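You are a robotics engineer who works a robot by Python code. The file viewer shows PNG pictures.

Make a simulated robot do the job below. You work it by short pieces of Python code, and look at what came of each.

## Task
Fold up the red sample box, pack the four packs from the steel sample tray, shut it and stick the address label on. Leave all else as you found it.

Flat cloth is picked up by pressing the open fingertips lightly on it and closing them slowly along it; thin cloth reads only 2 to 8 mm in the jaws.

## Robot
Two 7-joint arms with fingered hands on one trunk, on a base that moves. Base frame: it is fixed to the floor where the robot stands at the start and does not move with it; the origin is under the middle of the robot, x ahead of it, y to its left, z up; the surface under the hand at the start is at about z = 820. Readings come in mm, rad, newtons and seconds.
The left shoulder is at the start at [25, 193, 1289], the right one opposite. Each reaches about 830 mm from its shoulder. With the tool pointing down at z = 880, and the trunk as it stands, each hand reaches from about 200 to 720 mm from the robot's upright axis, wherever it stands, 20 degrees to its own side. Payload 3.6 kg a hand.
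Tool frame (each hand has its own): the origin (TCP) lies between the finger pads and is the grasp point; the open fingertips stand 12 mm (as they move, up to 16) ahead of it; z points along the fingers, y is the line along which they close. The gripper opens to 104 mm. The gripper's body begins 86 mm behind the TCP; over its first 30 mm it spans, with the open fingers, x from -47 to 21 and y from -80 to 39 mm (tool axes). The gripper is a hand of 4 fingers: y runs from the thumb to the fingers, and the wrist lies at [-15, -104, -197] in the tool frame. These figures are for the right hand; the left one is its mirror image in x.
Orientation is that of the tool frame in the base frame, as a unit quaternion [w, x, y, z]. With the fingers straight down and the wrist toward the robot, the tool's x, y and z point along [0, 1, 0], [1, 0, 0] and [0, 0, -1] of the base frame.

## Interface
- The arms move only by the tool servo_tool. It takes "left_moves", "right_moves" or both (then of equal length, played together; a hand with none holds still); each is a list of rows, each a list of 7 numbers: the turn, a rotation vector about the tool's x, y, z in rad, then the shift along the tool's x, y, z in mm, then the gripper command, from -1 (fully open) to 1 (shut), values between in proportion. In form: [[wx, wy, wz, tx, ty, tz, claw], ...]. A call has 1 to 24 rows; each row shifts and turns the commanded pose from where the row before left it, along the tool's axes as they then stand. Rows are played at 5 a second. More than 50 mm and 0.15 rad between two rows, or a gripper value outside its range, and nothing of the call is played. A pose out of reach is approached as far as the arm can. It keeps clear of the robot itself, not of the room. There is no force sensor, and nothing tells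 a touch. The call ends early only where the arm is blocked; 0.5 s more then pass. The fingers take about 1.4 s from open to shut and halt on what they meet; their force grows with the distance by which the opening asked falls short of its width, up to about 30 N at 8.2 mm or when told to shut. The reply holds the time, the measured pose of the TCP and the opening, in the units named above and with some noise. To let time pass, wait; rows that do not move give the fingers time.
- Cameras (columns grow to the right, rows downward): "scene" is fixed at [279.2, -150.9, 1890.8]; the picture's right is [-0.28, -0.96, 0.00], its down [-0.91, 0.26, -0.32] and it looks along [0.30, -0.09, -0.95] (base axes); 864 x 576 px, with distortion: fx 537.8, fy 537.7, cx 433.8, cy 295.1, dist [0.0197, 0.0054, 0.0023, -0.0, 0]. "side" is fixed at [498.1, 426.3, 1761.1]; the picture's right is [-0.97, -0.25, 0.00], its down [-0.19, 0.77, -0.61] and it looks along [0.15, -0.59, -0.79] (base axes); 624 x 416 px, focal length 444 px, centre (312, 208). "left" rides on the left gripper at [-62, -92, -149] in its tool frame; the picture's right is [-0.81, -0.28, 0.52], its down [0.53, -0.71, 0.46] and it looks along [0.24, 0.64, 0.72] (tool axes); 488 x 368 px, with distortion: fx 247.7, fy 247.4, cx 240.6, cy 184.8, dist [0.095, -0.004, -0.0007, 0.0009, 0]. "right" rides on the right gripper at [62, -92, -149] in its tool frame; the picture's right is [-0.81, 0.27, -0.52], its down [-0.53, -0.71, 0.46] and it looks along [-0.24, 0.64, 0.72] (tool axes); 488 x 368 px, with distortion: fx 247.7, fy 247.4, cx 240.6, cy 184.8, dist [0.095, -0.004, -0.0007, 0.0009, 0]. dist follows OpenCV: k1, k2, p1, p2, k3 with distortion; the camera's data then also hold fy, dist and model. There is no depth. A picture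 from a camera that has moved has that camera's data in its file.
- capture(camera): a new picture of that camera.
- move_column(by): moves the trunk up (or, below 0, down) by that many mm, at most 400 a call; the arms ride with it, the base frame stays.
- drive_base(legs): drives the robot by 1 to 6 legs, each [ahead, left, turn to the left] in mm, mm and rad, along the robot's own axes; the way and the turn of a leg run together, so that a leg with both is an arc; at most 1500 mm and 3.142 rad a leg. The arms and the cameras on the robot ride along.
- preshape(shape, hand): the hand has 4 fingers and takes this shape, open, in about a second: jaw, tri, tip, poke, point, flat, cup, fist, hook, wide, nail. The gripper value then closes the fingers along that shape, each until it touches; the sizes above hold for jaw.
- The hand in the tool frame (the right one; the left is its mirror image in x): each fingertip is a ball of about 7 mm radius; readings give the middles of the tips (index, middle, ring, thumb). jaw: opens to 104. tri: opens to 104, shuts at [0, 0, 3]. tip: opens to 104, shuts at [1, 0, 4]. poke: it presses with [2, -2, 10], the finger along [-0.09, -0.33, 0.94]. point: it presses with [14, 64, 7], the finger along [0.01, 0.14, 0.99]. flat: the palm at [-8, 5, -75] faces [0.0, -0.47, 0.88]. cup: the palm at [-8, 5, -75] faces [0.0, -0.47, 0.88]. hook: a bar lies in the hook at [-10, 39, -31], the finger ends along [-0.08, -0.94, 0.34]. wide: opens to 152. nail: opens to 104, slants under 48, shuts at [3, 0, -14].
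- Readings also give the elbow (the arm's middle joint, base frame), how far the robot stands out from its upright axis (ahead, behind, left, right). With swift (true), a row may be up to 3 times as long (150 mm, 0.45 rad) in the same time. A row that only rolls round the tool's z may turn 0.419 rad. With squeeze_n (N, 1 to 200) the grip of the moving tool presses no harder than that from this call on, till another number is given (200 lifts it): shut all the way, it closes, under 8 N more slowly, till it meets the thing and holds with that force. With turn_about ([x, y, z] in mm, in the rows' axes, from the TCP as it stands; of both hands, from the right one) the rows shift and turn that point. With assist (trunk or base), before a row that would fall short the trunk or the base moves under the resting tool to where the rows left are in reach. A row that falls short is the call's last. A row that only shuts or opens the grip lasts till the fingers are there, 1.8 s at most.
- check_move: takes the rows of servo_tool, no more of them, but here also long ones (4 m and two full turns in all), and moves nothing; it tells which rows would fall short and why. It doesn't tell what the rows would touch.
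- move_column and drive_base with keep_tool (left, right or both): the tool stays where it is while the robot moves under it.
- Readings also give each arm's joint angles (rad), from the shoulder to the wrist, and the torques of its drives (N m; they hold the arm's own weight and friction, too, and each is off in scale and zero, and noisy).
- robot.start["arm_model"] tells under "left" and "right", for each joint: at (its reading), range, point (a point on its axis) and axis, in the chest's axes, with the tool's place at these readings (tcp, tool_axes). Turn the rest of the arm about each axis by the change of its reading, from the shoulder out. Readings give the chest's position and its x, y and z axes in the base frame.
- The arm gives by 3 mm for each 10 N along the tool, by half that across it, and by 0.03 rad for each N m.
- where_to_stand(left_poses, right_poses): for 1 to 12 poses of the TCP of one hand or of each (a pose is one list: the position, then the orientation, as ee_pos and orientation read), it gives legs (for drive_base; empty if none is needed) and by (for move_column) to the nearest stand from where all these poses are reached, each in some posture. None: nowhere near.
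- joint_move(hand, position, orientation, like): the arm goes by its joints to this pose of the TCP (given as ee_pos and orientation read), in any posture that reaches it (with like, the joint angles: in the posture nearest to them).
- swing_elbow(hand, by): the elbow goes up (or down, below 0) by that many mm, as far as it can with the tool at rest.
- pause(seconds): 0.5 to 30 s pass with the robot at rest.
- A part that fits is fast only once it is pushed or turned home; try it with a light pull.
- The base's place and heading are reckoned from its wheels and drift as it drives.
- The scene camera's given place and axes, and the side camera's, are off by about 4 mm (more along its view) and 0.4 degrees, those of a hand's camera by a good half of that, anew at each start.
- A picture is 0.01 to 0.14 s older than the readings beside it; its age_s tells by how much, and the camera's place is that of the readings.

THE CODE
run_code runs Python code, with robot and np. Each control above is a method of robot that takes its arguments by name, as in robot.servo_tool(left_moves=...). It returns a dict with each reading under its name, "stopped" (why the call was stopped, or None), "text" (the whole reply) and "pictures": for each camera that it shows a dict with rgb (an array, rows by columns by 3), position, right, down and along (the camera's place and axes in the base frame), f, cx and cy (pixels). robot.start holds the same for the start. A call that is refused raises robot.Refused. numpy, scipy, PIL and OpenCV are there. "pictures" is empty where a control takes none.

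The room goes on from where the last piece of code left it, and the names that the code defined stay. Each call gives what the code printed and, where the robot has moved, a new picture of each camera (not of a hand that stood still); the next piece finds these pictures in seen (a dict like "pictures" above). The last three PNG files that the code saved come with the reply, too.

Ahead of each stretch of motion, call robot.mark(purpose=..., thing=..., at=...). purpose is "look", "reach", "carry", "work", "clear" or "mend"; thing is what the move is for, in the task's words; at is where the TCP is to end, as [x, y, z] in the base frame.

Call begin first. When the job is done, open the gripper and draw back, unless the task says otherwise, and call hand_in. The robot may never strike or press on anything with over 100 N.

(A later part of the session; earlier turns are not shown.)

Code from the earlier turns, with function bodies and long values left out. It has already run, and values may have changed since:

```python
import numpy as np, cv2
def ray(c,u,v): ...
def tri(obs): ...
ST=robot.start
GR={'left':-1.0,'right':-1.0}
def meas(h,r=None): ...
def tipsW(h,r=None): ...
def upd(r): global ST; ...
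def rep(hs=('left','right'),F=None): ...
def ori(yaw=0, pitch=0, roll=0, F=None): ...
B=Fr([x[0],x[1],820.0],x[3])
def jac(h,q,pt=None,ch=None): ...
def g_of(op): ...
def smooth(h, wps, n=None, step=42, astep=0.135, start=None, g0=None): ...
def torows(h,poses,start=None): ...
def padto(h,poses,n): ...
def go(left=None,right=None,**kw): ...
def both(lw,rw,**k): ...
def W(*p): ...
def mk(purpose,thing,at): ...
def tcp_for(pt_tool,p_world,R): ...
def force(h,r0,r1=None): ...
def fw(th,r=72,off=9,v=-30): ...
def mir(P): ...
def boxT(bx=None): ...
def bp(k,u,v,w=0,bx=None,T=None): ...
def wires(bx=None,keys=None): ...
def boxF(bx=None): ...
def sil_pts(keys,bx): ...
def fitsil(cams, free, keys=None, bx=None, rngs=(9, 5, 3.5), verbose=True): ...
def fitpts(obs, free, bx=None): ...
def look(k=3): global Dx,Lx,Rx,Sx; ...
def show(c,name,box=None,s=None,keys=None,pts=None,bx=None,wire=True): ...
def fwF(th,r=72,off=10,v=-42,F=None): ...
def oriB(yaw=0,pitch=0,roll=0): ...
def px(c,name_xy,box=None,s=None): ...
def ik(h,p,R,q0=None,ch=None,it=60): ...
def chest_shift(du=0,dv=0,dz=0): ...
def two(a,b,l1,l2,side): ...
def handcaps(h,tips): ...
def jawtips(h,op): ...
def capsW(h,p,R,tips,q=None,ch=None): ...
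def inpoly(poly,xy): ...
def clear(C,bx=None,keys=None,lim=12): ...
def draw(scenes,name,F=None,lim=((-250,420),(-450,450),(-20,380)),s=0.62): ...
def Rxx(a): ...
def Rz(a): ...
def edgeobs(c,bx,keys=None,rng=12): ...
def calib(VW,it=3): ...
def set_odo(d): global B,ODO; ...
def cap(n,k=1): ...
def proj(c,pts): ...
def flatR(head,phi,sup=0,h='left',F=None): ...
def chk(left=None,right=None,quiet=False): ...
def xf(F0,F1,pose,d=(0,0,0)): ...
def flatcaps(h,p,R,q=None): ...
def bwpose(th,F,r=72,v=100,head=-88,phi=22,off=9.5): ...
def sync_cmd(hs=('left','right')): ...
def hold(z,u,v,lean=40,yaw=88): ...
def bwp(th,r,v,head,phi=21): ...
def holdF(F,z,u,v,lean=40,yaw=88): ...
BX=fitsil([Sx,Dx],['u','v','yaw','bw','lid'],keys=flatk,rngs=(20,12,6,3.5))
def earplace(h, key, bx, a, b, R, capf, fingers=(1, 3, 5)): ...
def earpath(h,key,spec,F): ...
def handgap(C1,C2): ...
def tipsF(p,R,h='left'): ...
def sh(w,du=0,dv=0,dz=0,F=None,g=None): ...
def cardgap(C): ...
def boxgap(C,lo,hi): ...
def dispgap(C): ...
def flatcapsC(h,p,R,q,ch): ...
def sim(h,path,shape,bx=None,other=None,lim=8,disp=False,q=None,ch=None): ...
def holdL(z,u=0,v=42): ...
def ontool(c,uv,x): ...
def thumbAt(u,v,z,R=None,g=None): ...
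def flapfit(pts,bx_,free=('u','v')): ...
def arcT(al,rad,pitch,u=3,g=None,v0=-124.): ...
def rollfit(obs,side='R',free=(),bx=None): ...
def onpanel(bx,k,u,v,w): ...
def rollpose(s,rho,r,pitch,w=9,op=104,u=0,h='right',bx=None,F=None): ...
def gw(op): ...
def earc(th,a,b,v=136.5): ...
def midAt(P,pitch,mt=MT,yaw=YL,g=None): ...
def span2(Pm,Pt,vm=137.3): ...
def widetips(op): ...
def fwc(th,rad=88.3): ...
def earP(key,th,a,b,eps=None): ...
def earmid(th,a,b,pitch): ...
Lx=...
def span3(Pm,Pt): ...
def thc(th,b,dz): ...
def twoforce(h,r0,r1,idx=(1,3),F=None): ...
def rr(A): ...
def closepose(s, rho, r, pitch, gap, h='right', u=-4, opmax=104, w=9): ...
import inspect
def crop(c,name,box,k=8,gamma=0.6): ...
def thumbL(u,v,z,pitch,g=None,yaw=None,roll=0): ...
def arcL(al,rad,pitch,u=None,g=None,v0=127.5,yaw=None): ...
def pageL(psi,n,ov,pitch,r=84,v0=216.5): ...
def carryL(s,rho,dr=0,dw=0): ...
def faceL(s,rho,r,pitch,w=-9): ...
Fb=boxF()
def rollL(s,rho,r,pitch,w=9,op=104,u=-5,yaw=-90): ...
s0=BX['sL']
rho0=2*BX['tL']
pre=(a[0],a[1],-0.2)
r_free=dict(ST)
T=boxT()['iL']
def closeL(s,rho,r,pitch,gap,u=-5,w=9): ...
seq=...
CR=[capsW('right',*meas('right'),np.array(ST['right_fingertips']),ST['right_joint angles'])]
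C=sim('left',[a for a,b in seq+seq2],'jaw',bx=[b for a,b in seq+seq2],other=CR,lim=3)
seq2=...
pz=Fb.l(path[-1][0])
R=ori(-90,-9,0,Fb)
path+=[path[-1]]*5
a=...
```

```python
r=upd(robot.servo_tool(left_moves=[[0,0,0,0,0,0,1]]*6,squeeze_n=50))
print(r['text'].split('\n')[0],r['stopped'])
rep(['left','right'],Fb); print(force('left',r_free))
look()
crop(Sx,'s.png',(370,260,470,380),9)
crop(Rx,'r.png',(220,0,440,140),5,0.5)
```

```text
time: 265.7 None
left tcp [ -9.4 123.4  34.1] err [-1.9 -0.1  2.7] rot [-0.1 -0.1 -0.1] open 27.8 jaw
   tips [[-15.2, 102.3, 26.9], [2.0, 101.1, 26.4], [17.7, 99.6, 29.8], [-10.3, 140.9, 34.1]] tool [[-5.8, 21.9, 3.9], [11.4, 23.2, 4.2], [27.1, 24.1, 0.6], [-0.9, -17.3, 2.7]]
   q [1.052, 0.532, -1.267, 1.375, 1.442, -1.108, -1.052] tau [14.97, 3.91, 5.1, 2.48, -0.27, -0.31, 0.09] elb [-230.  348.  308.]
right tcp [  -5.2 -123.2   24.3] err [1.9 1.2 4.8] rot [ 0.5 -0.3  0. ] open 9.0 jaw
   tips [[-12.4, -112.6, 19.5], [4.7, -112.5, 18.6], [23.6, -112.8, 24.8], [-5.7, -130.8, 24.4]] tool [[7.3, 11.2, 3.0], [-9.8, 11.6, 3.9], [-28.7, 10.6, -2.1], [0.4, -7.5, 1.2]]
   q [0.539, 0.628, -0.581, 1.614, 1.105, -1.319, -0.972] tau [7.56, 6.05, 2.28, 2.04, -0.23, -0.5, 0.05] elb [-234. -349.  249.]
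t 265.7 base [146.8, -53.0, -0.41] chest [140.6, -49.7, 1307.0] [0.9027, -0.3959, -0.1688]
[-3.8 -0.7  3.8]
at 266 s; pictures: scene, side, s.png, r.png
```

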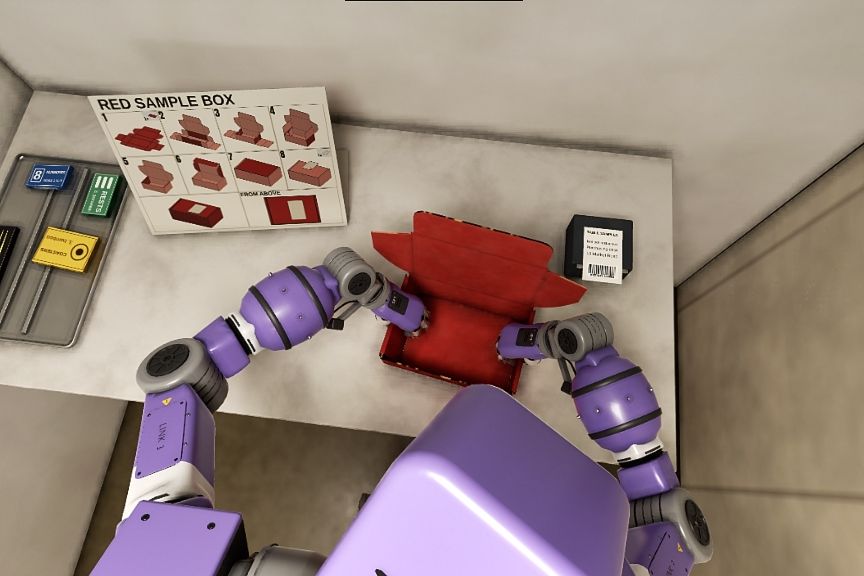

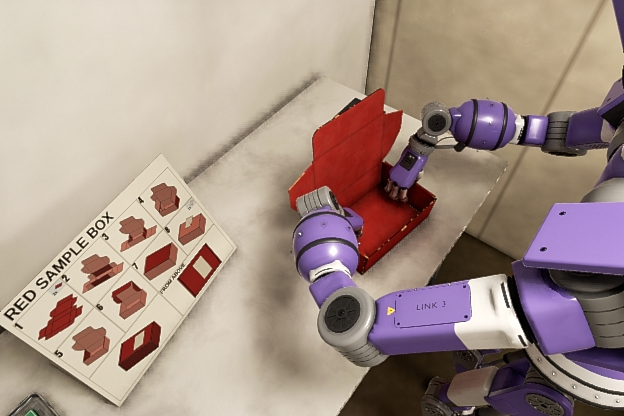

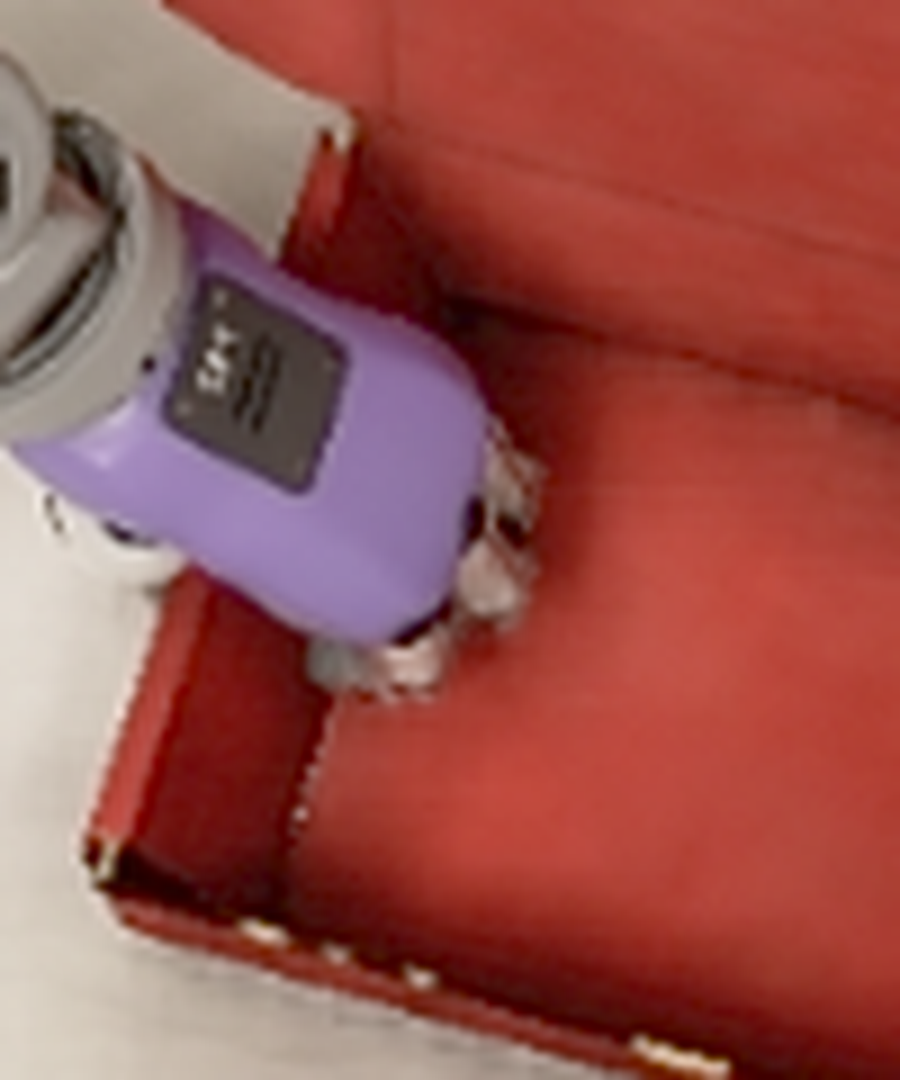

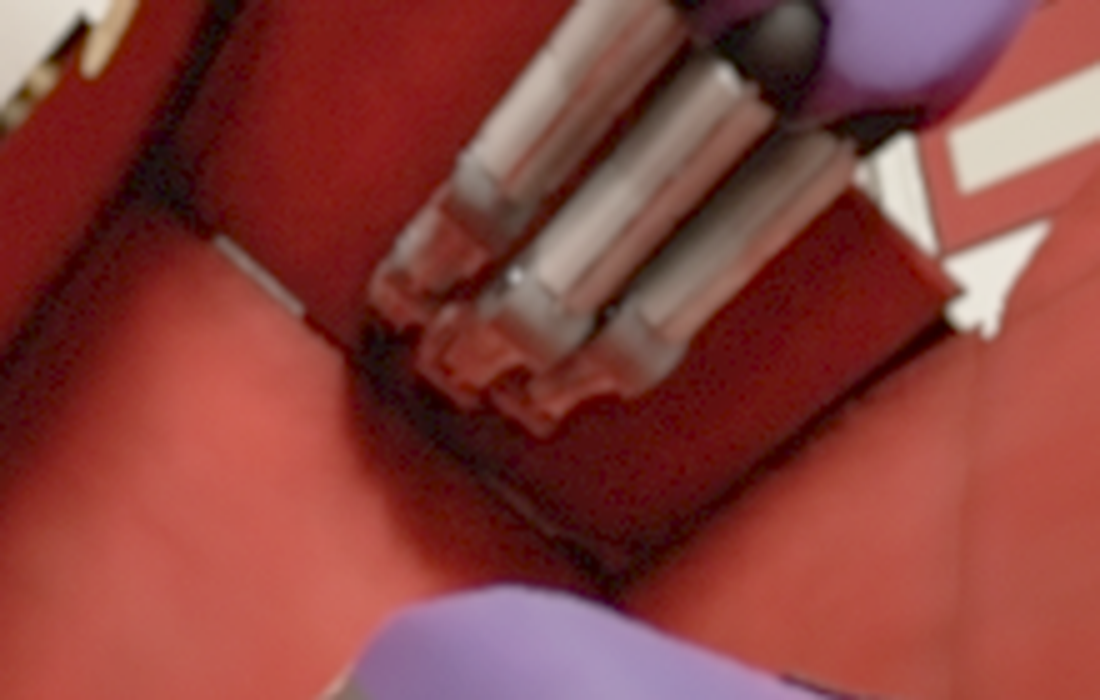

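```python
mk('work','left inner wall of the red sample box',Fb.w([-8.5,126,36]))
path=[(Fb.w([-8,124.5,34]),ori(-90,-7.5,0,Fb),1),(Fb.w([-8.5,126,36]),ori(-90,-6,0,Fb),1)]
path+=[path[-1]]*5
r=go(left=path,squeeze_n=60)
rep(['left','right'],Fb); print(force('left',r_free))
look()
crop(Sx,'s.png',(370,260,470,380),9)
crop(Rx,'r.png',(220,0,440,140),5,0.5)
```

```text
left tcp [ -8.2 127.2  36.7] err [0.3 1.2 0.7] rot [ 0.1  0.1 -0.4] open 23.0 jaw
   tips [[-14.4, 109.5, 31.6], [2.8, 109.0, 30.6], [18.7, 108.7, 34.5], [-8.9, 140.1, 37.3]] tool [[-6.1, 18.2, 3.2], [11.1, 18.7, 4.1], [27.0, 18.5, 0.2], [-0.8, -12.9, 0.8]]
   q [1.038, 0.553, -1.239, 1.375, 1.494, -1.107, -1.103] tau [15.0, 3.65, 6.5, 3.4, 0.14, -0.15, 0.03] elb [-233.  353.  310.]
right tcp [  -5.9 -123.6   23.4] err [1.2 0.8 3.9] rot [ 0.6 -0.2  0. ] open 8.7 jaw
   tips [[-13.8, -113.7, 18.6], [4.0, -112.9, 17.7], [22.9, -113.2, 23.9], [-6.4, -131.2, 23.4]] tool [[8.0, 10.5, 3.1], [-9.8, 11.6, 3.9], [-28.7, 10.6, -2.1], [0.4, -7.5, 1.2]]
   q [0.539, 0.628, -0.581, 1.614, 1.107, -1.318, -0.972] tau [8.06, 7.32, 3.14, 1.85, -0.58, -0.39, -0.08] elb [-234. -349.  249.]
t 267.6 base [146.8, -53.0, -0.41] chest [140.7, -49.3, 1307.0] [0.9026, -0.3959, -0.1688]
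[-3.4  0.4  1.9]
at 269 s; pictures: scene, left, side, s.png, r.png
```

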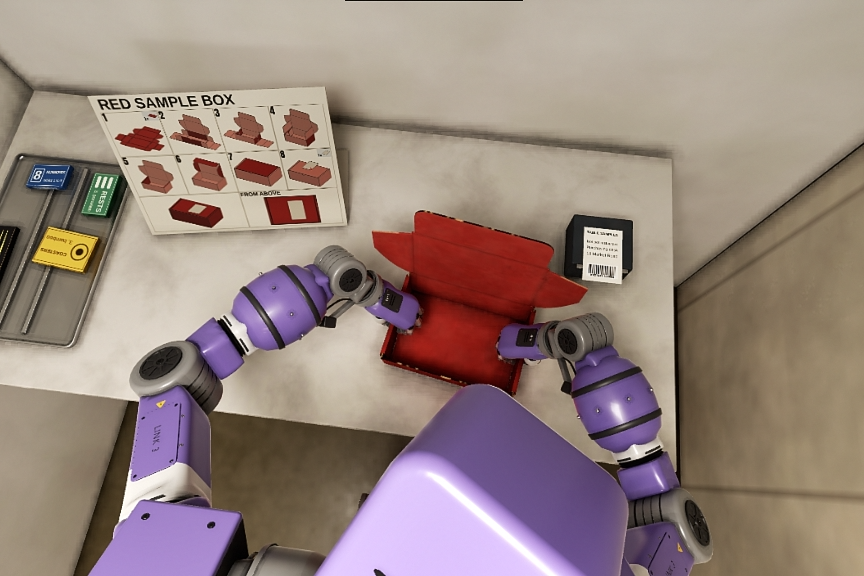

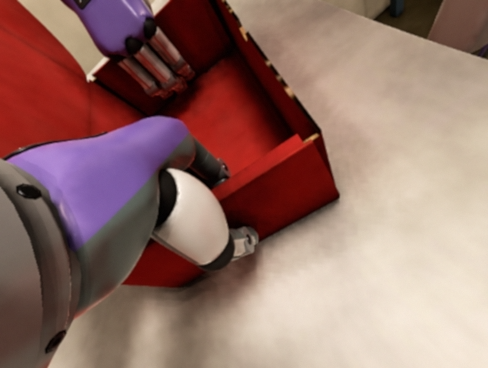

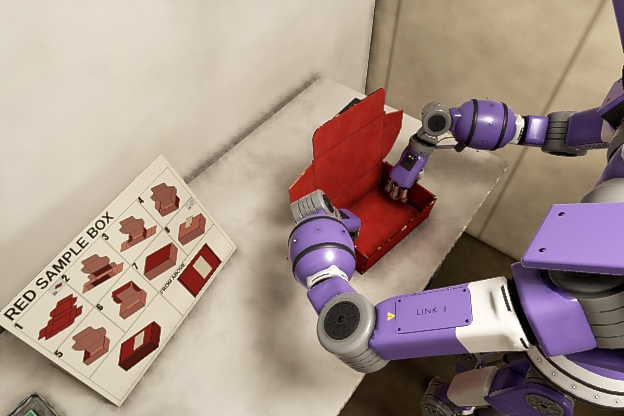

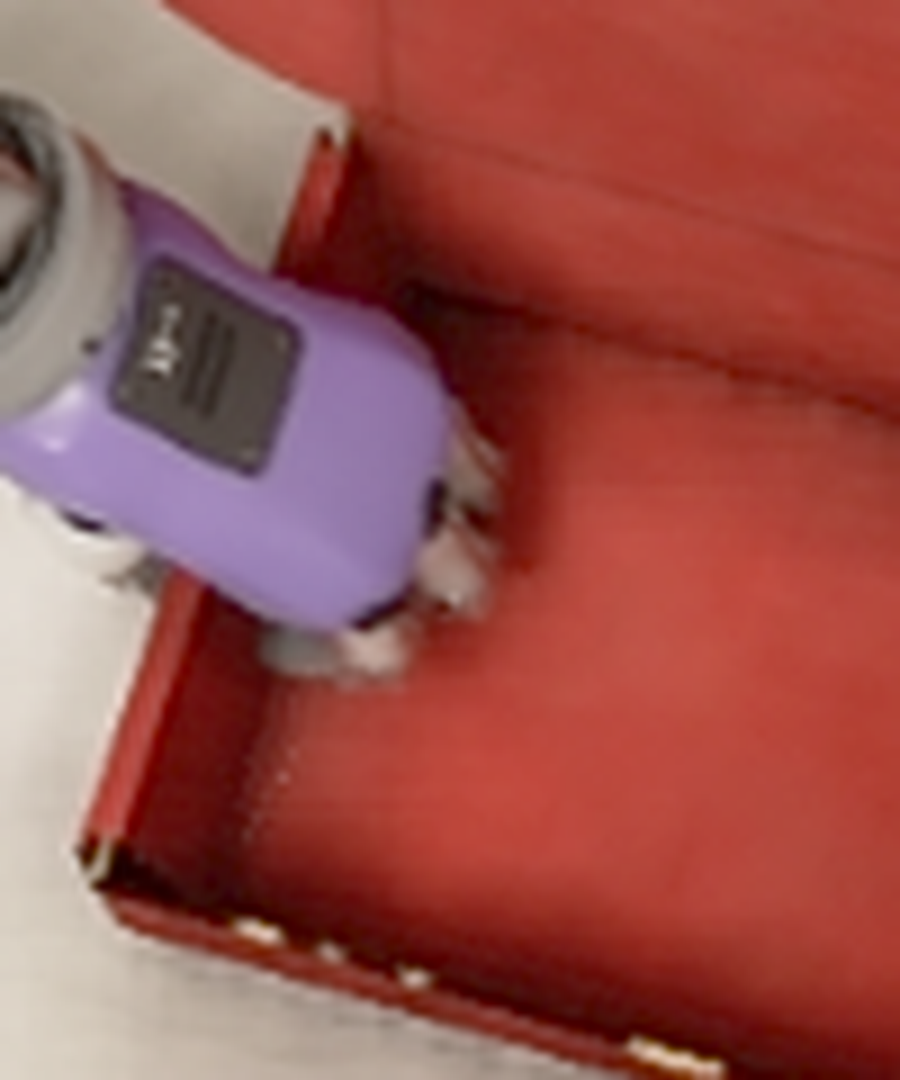

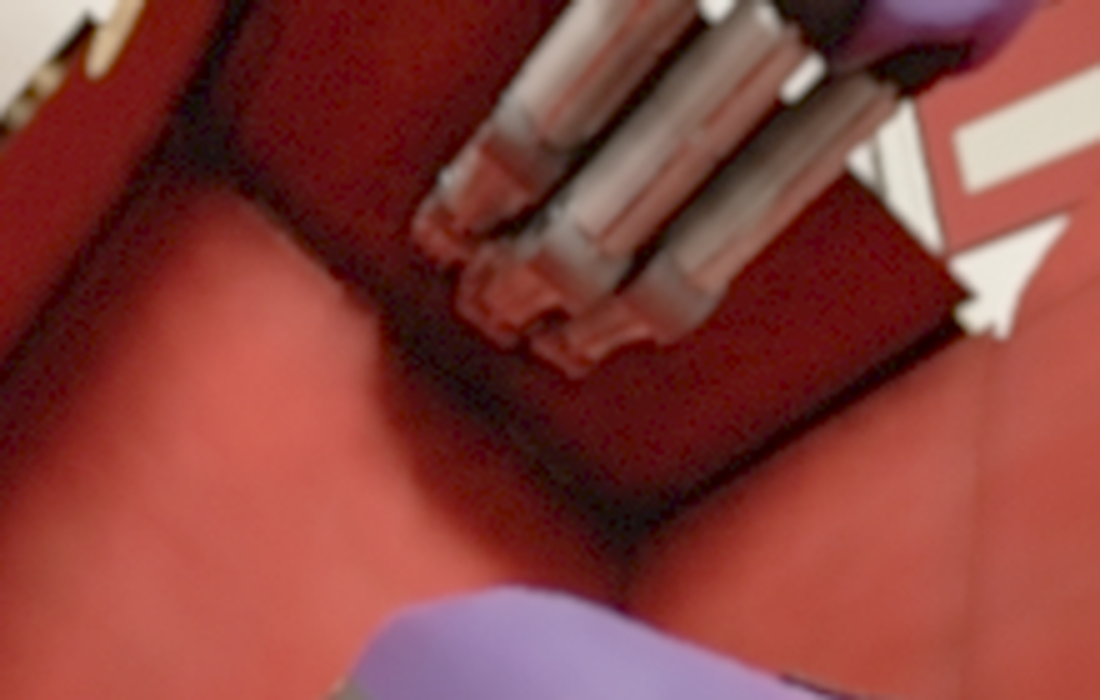

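```python
mk('work','left inner wall of the red sample box',Fb.w([-8.5,128,37.5]))
path=[(Fb.w([-8.5,127.5,37]),ori(-90,-5.5,0,Fb),1),(Fb.w([-8.5,128,37.5]),ori(-90,-5,0,Fb),1)]
path+=[path[-1]]*5
r=go(left=path,squeeze_n=50)
rep(['left','right'],Fb); print(force('left',r_free))
look()
crop(Sx,'s.png',(370,260,470,380),9)
crop(Rx,'r.png',(220,0,440,140),5,0.5)
crop(Lx,'l.png',(170,60,420,300),4)
```

```text
left tcp [ -8.1 129.1  37.1] err [ 0.4  1.1 -0.4] rot [-0.1  0.1  0. ] open 8.0 jaw
   tips [[-17.9, 119.2, 32.4], [2.5, 118.2, 32.4], [18.5, 117.2, 37.8], [-9.6, 137.1, 37.1]] tool [[-9.8, 10.3, 3.9], [10.6, 11.3, 3.7], [26.6, 11.8, -1.7], [-1.5, -7.9, 0.7]]
   q [1.03, 0.562, -1.223, 1.37, 1.518, -1.105, -1.129] tau [13.9, 3.33, 5.49, 4.31, 0.32, -0.31, 0.15] elb [-237.  358.  308.]
right tcp [  -6.2 -124.9   24.1] err [ 0.9 -0.4  4.6] rot [ 0.5 -0.1  0.3] open 8.8 jaw
   tips [[-12.9, -114.9, 19.0], [3.7, -114.2, 18.4], [22.6, -114.3, 24.5], [-6.6, -132.5, 24.2]] tool [[6.8, 10.6, 3.4], [-9.8, 11.6, 3.9], [-28.7, 10.6, -2.1], [0.4, -7.5, 1.2]]
   q [0.538, 0.63, -0.581, 1.614, 1.107, -1.319, -0.974] tau [8.91, 5.55, 2.68, 2.66, -0.36, -0.06, -0.01] elb [-234. -349.  249.]
t 270.2 base [146.8, -53.0, -0.41] chest [140.7, -49.5, 1307.0] [0.9026, -0.3959, -0.1688]
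[-1.9  1.3  3.2]
at 270 s; pictures: scene, left, side, s.png, r.png, l.png
```

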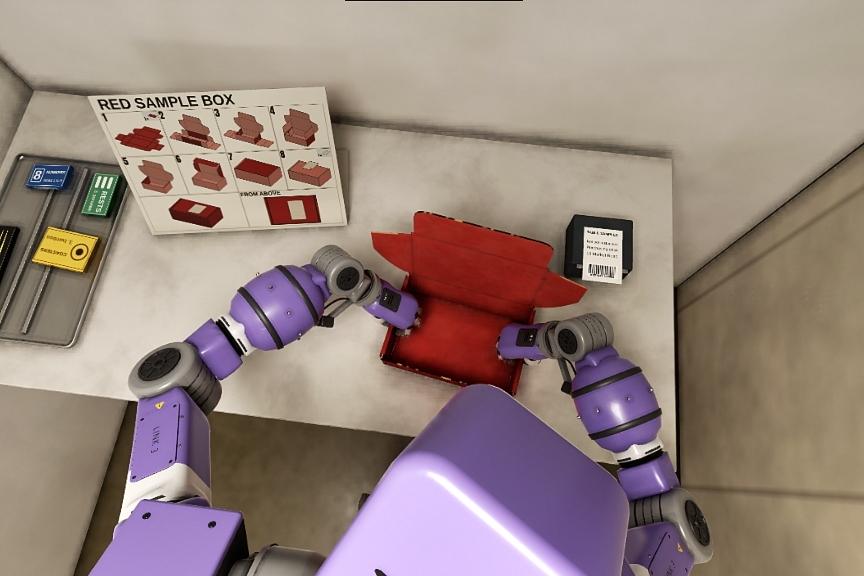

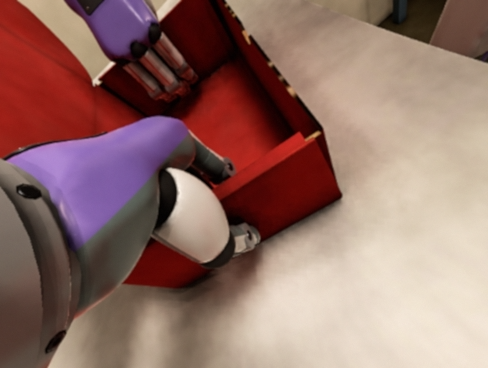

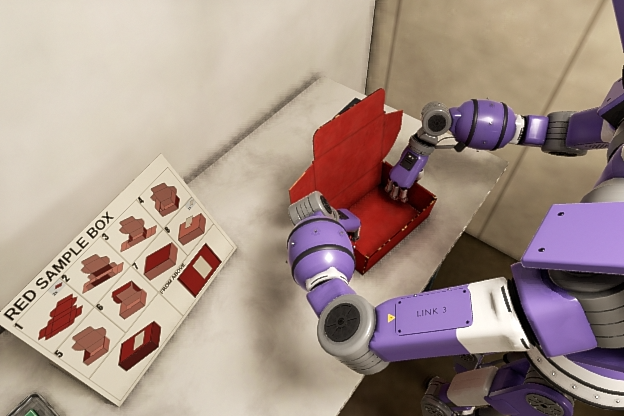

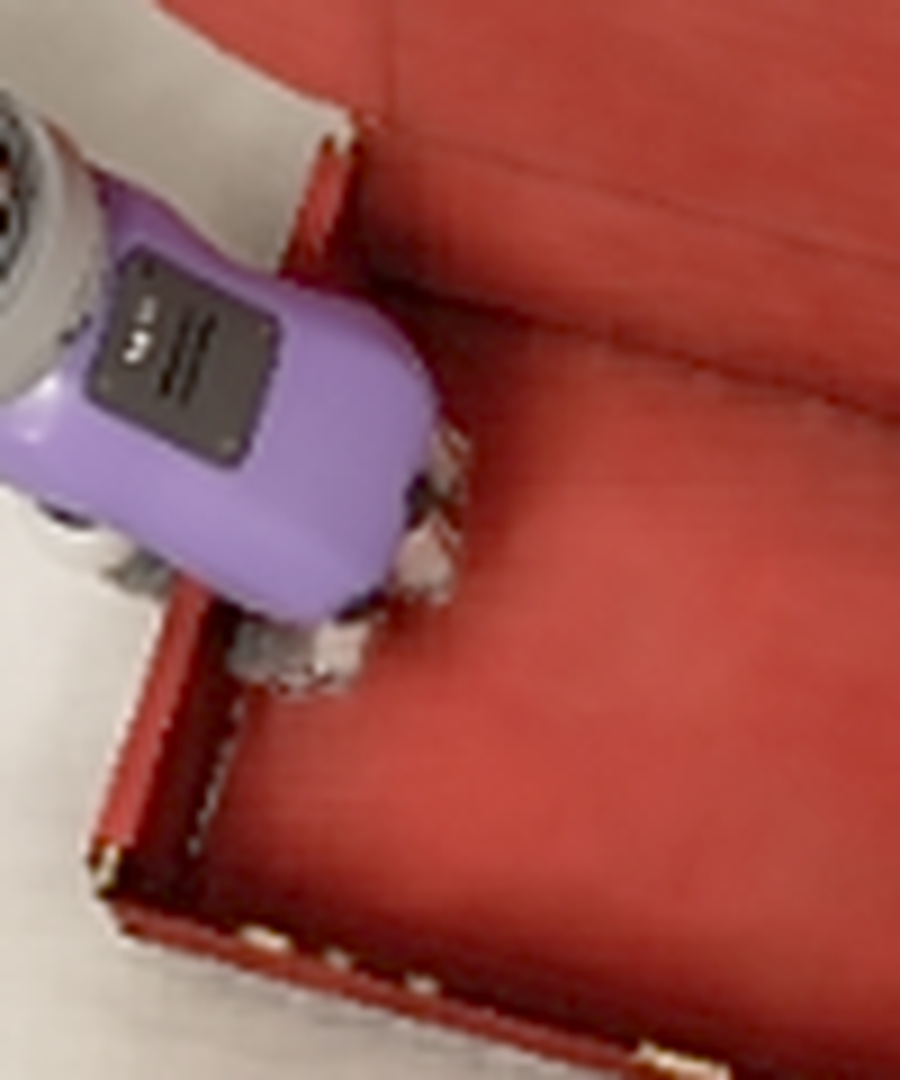

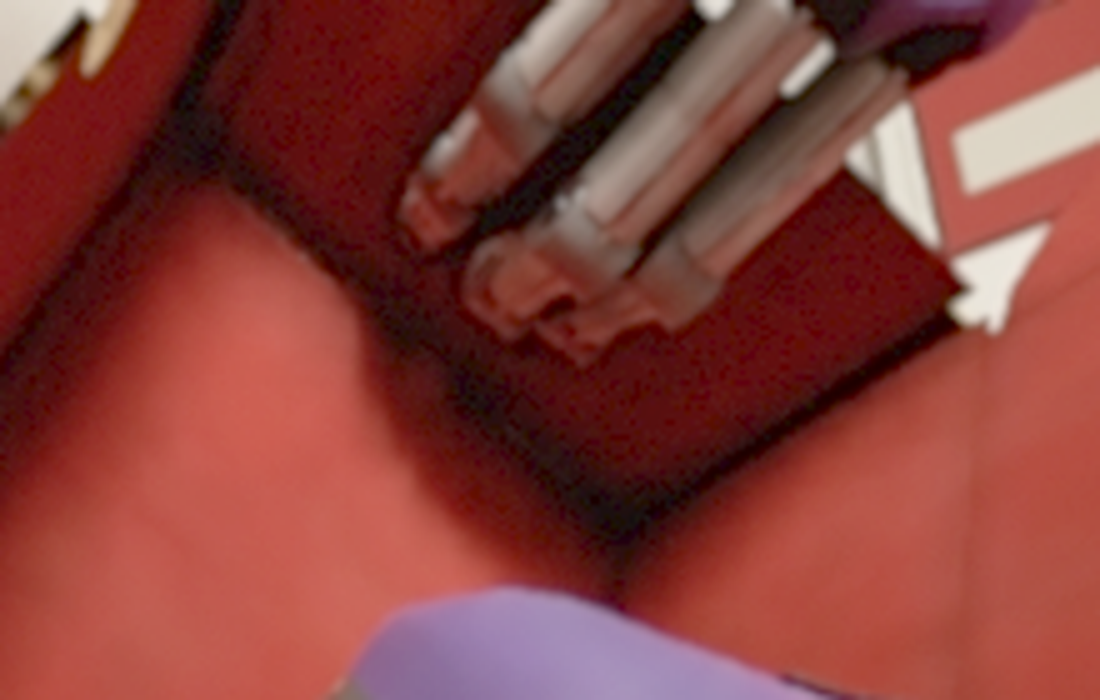

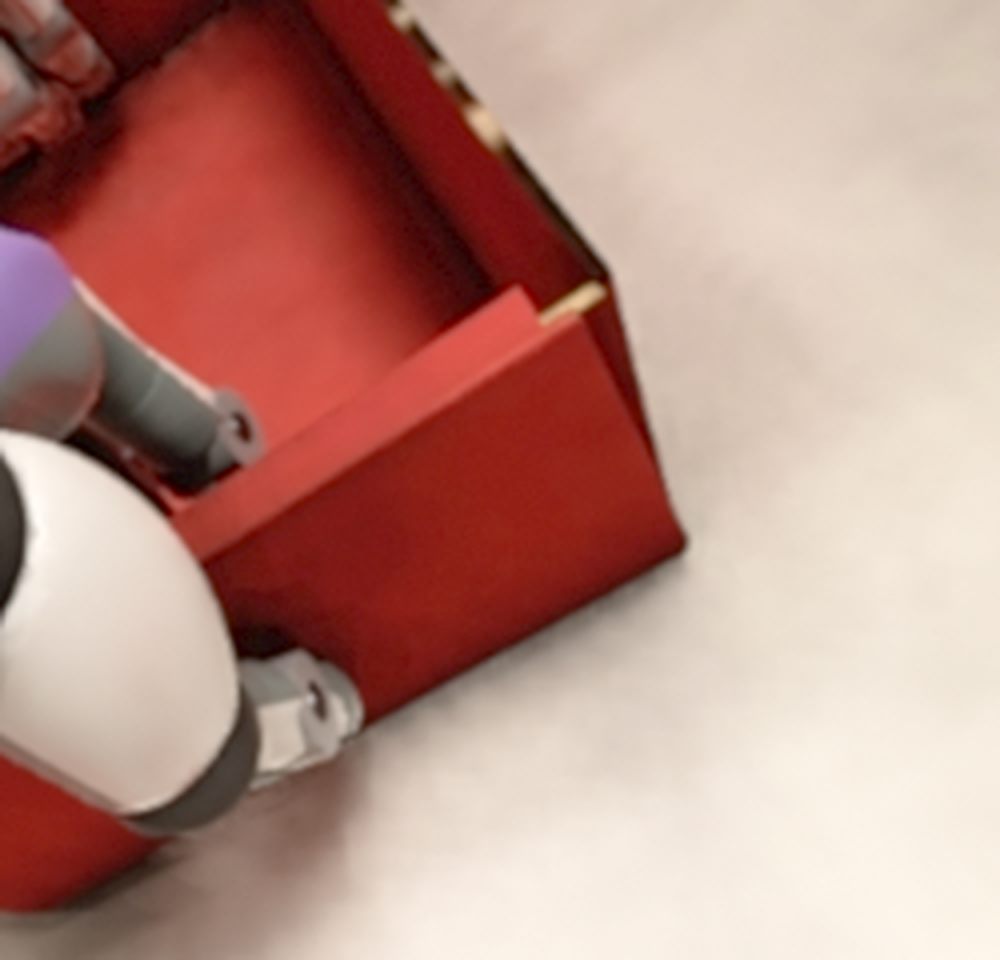

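```python
r_p=dict(ST)
mk('work','left inner wall of the red sample box',Fb.w([-8.5,128,30]))
path=[(Fb.w([-8.5,128,35]),ori(-90,-5.5,0,Fb),1),(Fb.w([-8.5,128,32]),ori(-90,-6.2,0,Fb),1),(Fb.w([-8.5,128,29.5]),ori(-90,-7,0,Fb),1),(Fb.w([-8.5,128,29.5]),ori(-90,-7,0,Fb),1)]
r=go(left=path)
rep(['left','right'],Fb); print(force('left',r_p))
look()
crop(Sx,'s.png',(370,260,470,380),9)
crop(Rx,'r.png',(220,0,440,140),5,0.5)
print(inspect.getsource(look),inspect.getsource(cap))
Sx8=cap('scene',8)
crop(Sx8,'t.png',(0,140,140,360),5,0.8)
```

```text
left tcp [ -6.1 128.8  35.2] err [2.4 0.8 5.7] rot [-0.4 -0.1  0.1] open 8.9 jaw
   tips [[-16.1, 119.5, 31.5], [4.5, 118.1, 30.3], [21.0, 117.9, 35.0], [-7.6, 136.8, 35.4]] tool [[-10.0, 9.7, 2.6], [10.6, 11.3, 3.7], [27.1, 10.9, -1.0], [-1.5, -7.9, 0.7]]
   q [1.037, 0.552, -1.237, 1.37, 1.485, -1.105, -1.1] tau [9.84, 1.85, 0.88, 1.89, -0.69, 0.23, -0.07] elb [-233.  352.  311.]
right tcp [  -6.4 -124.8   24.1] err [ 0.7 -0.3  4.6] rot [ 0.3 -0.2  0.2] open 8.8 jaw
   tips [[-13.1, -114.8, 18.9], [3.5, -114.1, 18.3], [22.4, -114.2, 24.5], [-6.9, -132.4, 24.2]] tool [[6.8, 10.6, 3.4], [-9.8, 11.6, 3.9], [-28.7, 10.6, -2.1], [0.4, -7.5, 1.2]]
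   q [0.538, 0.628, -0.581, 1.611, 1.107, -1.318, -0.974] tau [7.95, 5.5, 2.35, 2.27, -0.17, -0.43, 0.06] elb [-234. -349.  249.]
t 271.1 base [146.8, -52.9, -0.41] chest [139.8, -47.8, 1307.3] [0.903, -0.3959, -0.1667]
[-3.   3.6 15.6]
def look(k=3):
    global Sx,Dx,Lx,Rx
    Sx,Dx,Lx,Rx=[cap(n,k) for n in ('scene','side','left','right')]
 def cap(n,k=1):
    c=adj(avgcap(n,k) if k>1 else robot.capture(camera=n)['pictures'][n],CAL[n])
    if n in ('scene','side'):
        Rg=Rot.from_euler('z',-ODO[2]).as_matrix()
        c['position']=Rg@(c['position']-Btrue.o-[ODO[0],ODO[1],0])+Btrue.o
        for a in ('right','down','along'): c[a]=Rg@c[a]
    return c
at 271 s; pictures: scene, side, s.png, r.png, t.png
```

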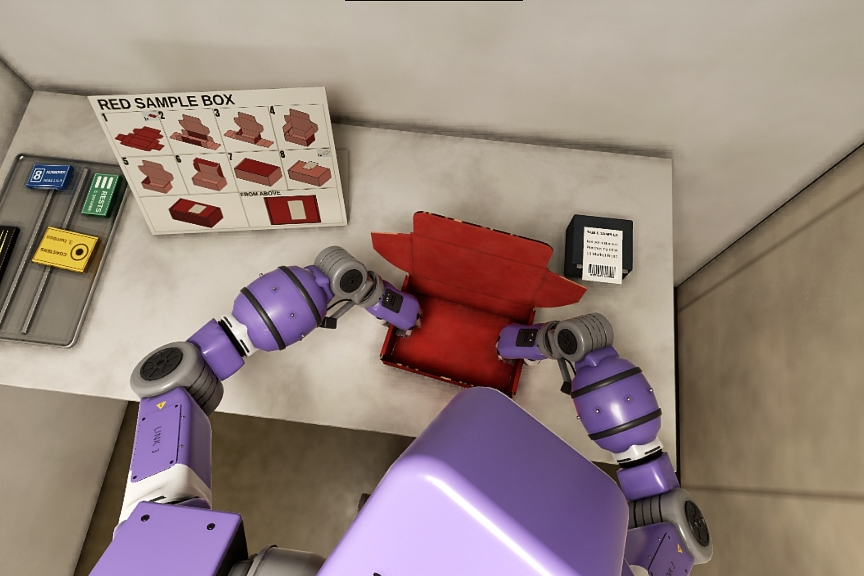

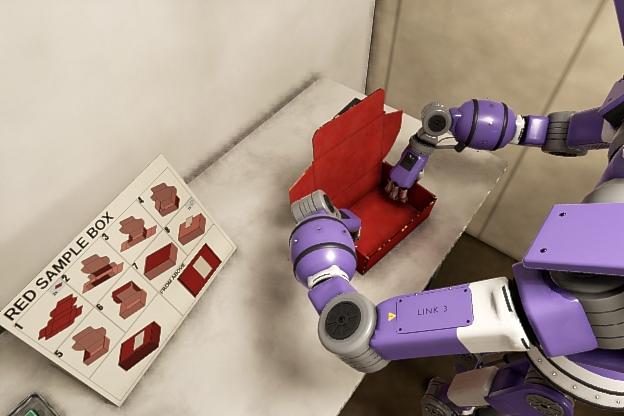

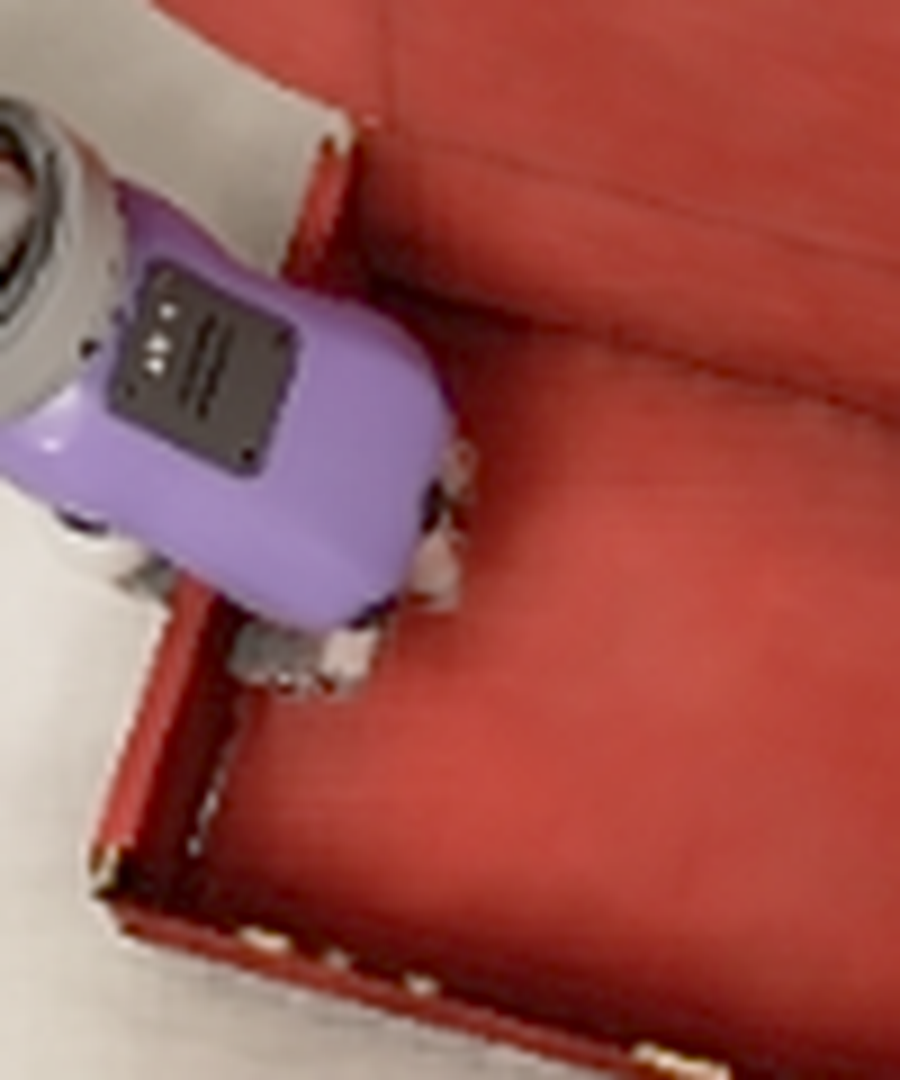

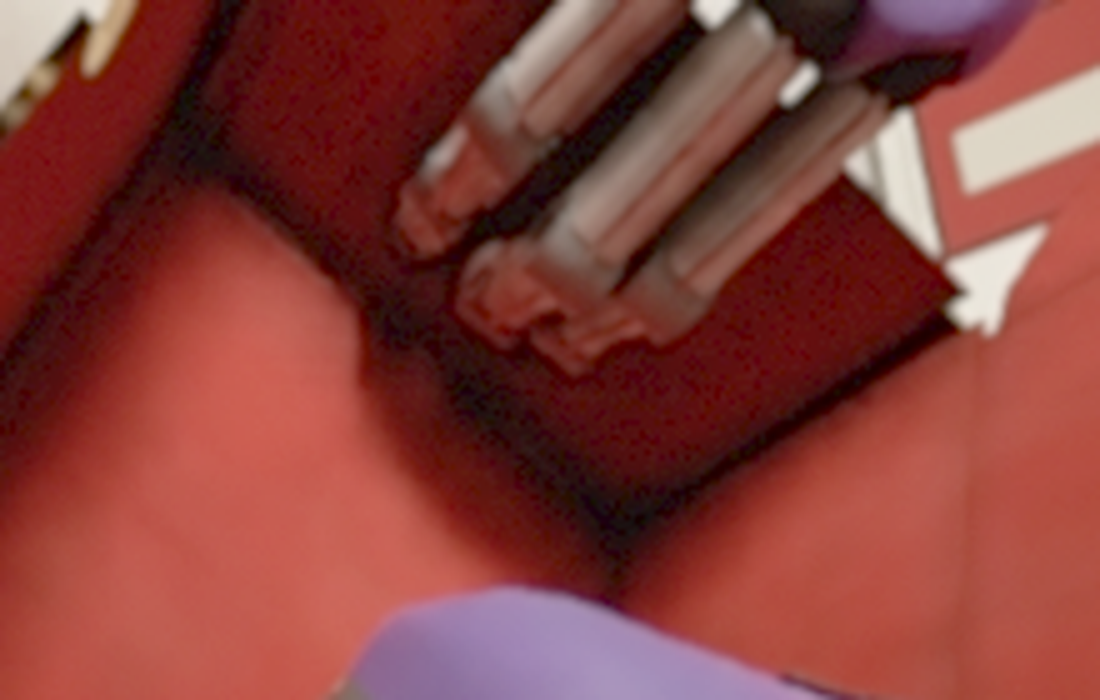

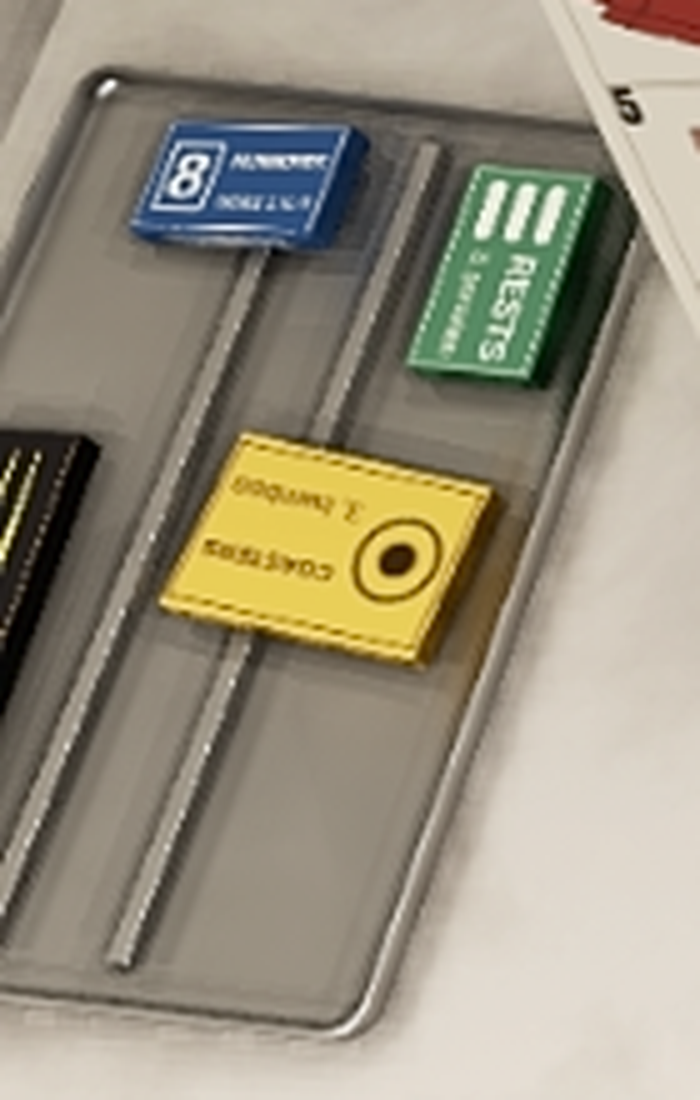

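```python
print(B.l(Sx8['position']),B.l(Dx['position']))
crop(Sx8,'t.png',(20,155,130,225),10,0.7)
crop(Sx8,'t2.png',(0,215,110,305),10,0.7)
Dx8=cap('side',8)
crop(Dx8,'t3.png',(0,370,70,416),14,0.7)
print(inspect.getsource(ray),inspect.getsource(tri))
```

```text
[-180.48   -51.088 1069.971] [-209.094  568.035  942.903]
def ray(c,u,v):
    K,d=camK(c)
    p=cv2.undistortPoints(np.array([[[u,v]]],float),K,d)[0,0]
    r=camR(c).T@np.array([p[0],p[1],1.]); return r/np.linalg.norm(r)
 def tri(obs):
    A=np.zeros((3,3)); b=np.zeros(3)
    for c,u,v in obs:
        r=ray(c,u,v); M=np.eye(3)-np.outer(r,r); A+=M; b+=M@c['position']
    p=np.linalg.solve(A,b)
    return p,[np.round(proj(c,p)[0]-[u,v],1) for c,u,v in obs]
at 271 s; pictures: t.png, t2.png, t3.png
```

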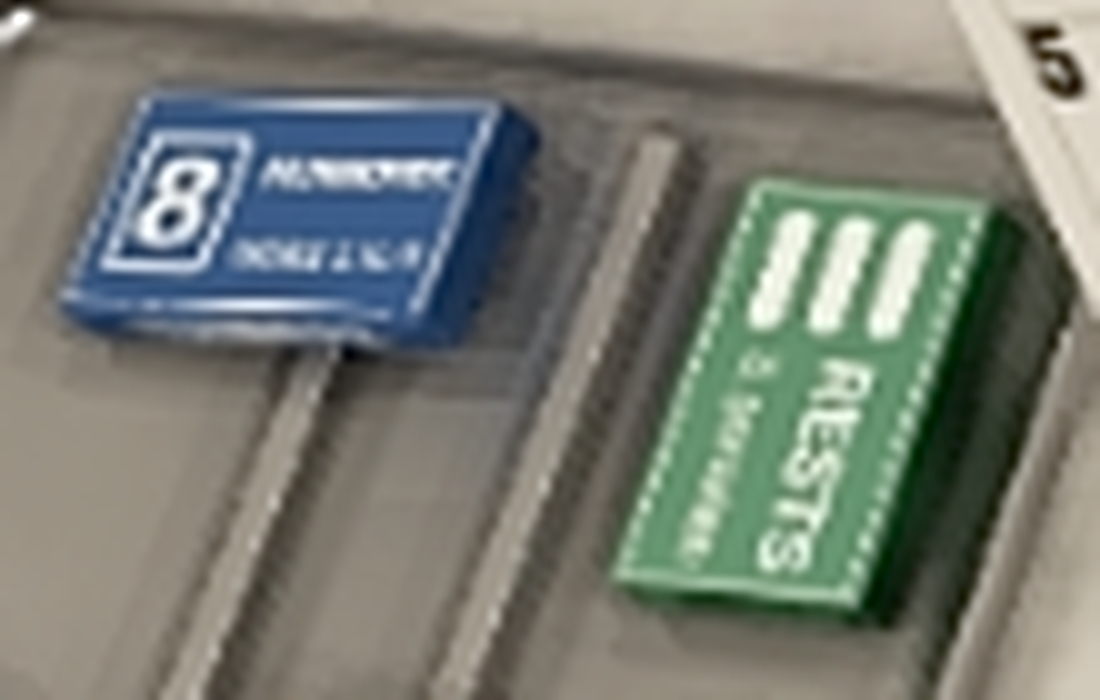

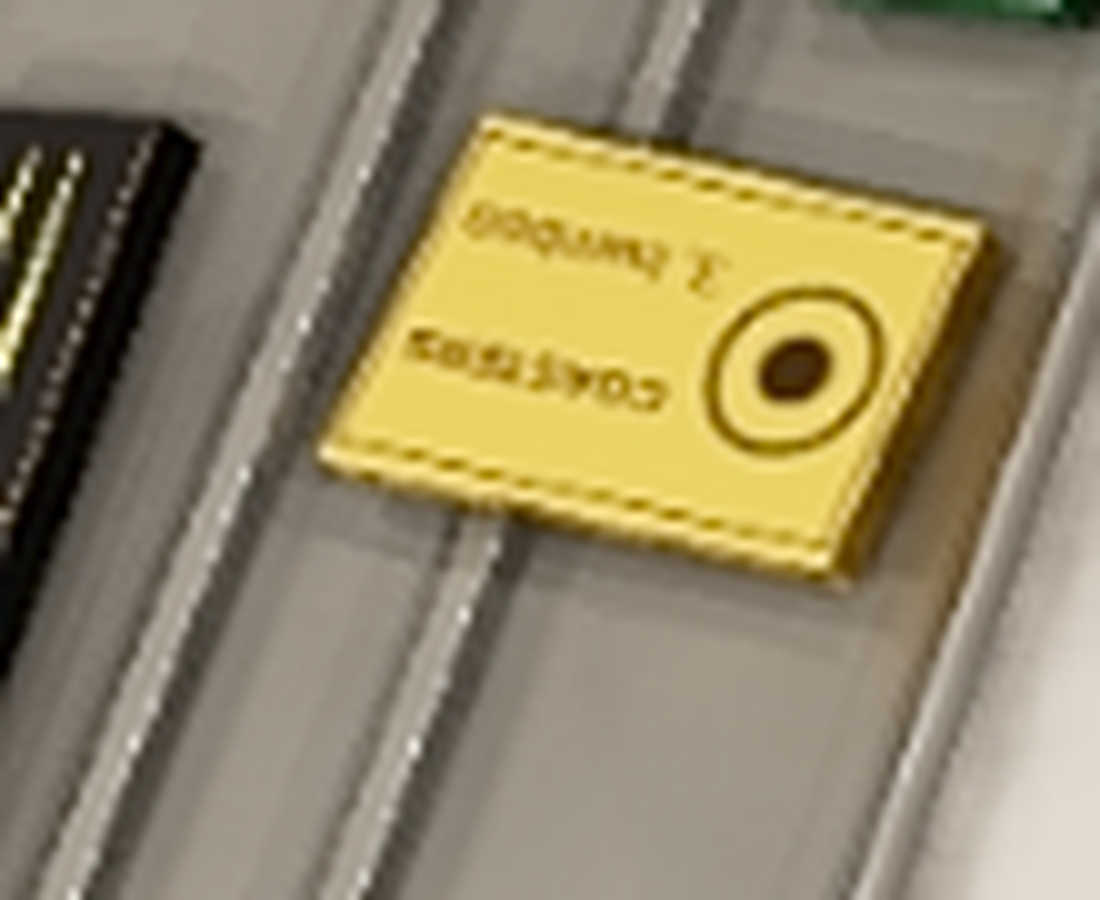

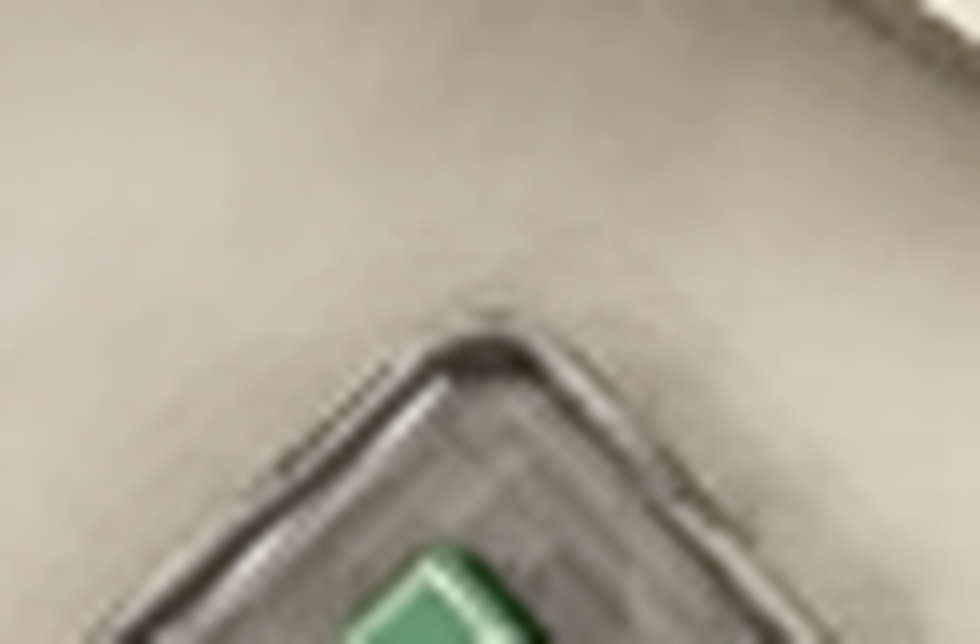

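```python
def cp(xy,box,k): return (np.array(xy,float)+0.5)/k-0.5+box[:2]
def onz(c,uv,z,F=None):
    F=F or B; r=ray(c,*uv); o=c['position']; t=(F.o[2]+z-o[2])/r[2]; return F.l(o+t*r)
b1=(20,155,130,225); b2_=(0,215,110,305)
p,e=tri([(Sx8,*cp((997,203),b1,10)),(Dx8,*cp((437,555),(0,370,70,416),14))]); print('green corner',B.l(p),e)
def height(c,top,bot,zb=2):
    q=onz(c,bot,zb)
    zs=np.arange(3,60,0.25); d=[np.linalg.norm(proj(c,B.w([q[0],q[1],z]))[0]-top) for z in zs]; return zs[np.argmin(d)],round(min(d),1)
PK={'green':([(752,178),(997,203),(858,612),(610,580)],b1,[((858,612),(893,632)),((997,203),(1030,232))]),
    'blue':([(143,90),(508,100),(420,320),(52,300)],b1,[((508,100),(543,135)),((420,320),(460,352))]),
    'yellow':([(480,112),(988,218),(832,575),(315,458)],b2_,[((988,218),(1008,243)),((832,575),(852,590))]),
    'black':([(165,117)],b2_,[((165,117),(203,148))])}
for k,(cs,bb_,hs) in PK.items():
    h=[height(Sx8,cp(t,bb_,10),cp(b,bb_,10)) for t,b in hs]; z=np.mean([x[0] for x in h])
    P=np.array([onz(Sx8,cp(c,bb_,10),z) for c in cs]); print(k,h,P.round(0).tolist(),np.linalg.norm(P-np.roll(P,-1,0),axis=1).round(0))
print('black edge',onz(Sx8,cp((0,560),b2_,10),18),onz(Sx8,cp((0,110),b2_,10),18))
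b0=(0,140,140,360)
for n,xy in dict(trayFL=(95,70),trayFR=(610,125),nearR=(365,1030),near=(0,1000),rightrim=(520,580),leftrim=(0,320),rib1a=(430,140),rib1b=(120,965),rib2a=(265,250),rib2b=(0,930)).items(): print(n,onz(Sx8,cp(xy,b0,5),14 if 'rib' not in n else 3).round(0))
```

```text
green corner [361.964 731.871  12.864] [array([-0.1, -0.2]), array([0.3, 0.1])]
green [(np.float64(13.75), np.float64(0.5)), (np.float64(14.75), np.float64(0.1))] [[360.0, 786.0, 14.0], [361.0, 731.0, 14.0], [259.0, 729.0, 14.0], [260.0, 784.0, 14.0]] [ 55. 102.  55. 100.]
blue [(np.float64(15.0), np.float64(0.5)), (np.float64(15.5), np.float64(0.2))] [[364.0, 925.0, 15.0], [372.0, 845.0, 15.0], [316.0, 845.0, 15.0], [311.0, 925.0, 15.0]] [80. 56. 81. 54.]
yellow [(np.float64(11.0), np.float64(0.9)), (np.float64(9.25), np.float64(0.3))] [[222.0, 846.0, 10.0], [211.0, 731.0, 10.0], [128.0, 737.0, 10.0], [141.0, 852.0, 10.0]] [116.  83. 116.  82.]
black [(np.float64(14.0), np.float64(0.8))] [[211.0, 908.0, 14.0]] [0.]
black edge [108.44  900.572  18.   ] [207.253 939.288  18.   ]
trayFL [385. 968.  14.]
trayFR [387. 734.  14.]
nearR [-27. 702.  14.]
near [-32. 848.  14.]
rightrim [168. 703.  14.]
leftrim [259. 963.  14.]
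rib1a [375. 819.   3.]
rib1b [-11. 816.   3.]
rib2a [312. 872.   3.]
rib2b [ -3. 869.   3.]
at 271 s; pictures: none, as the robot has not moved
```

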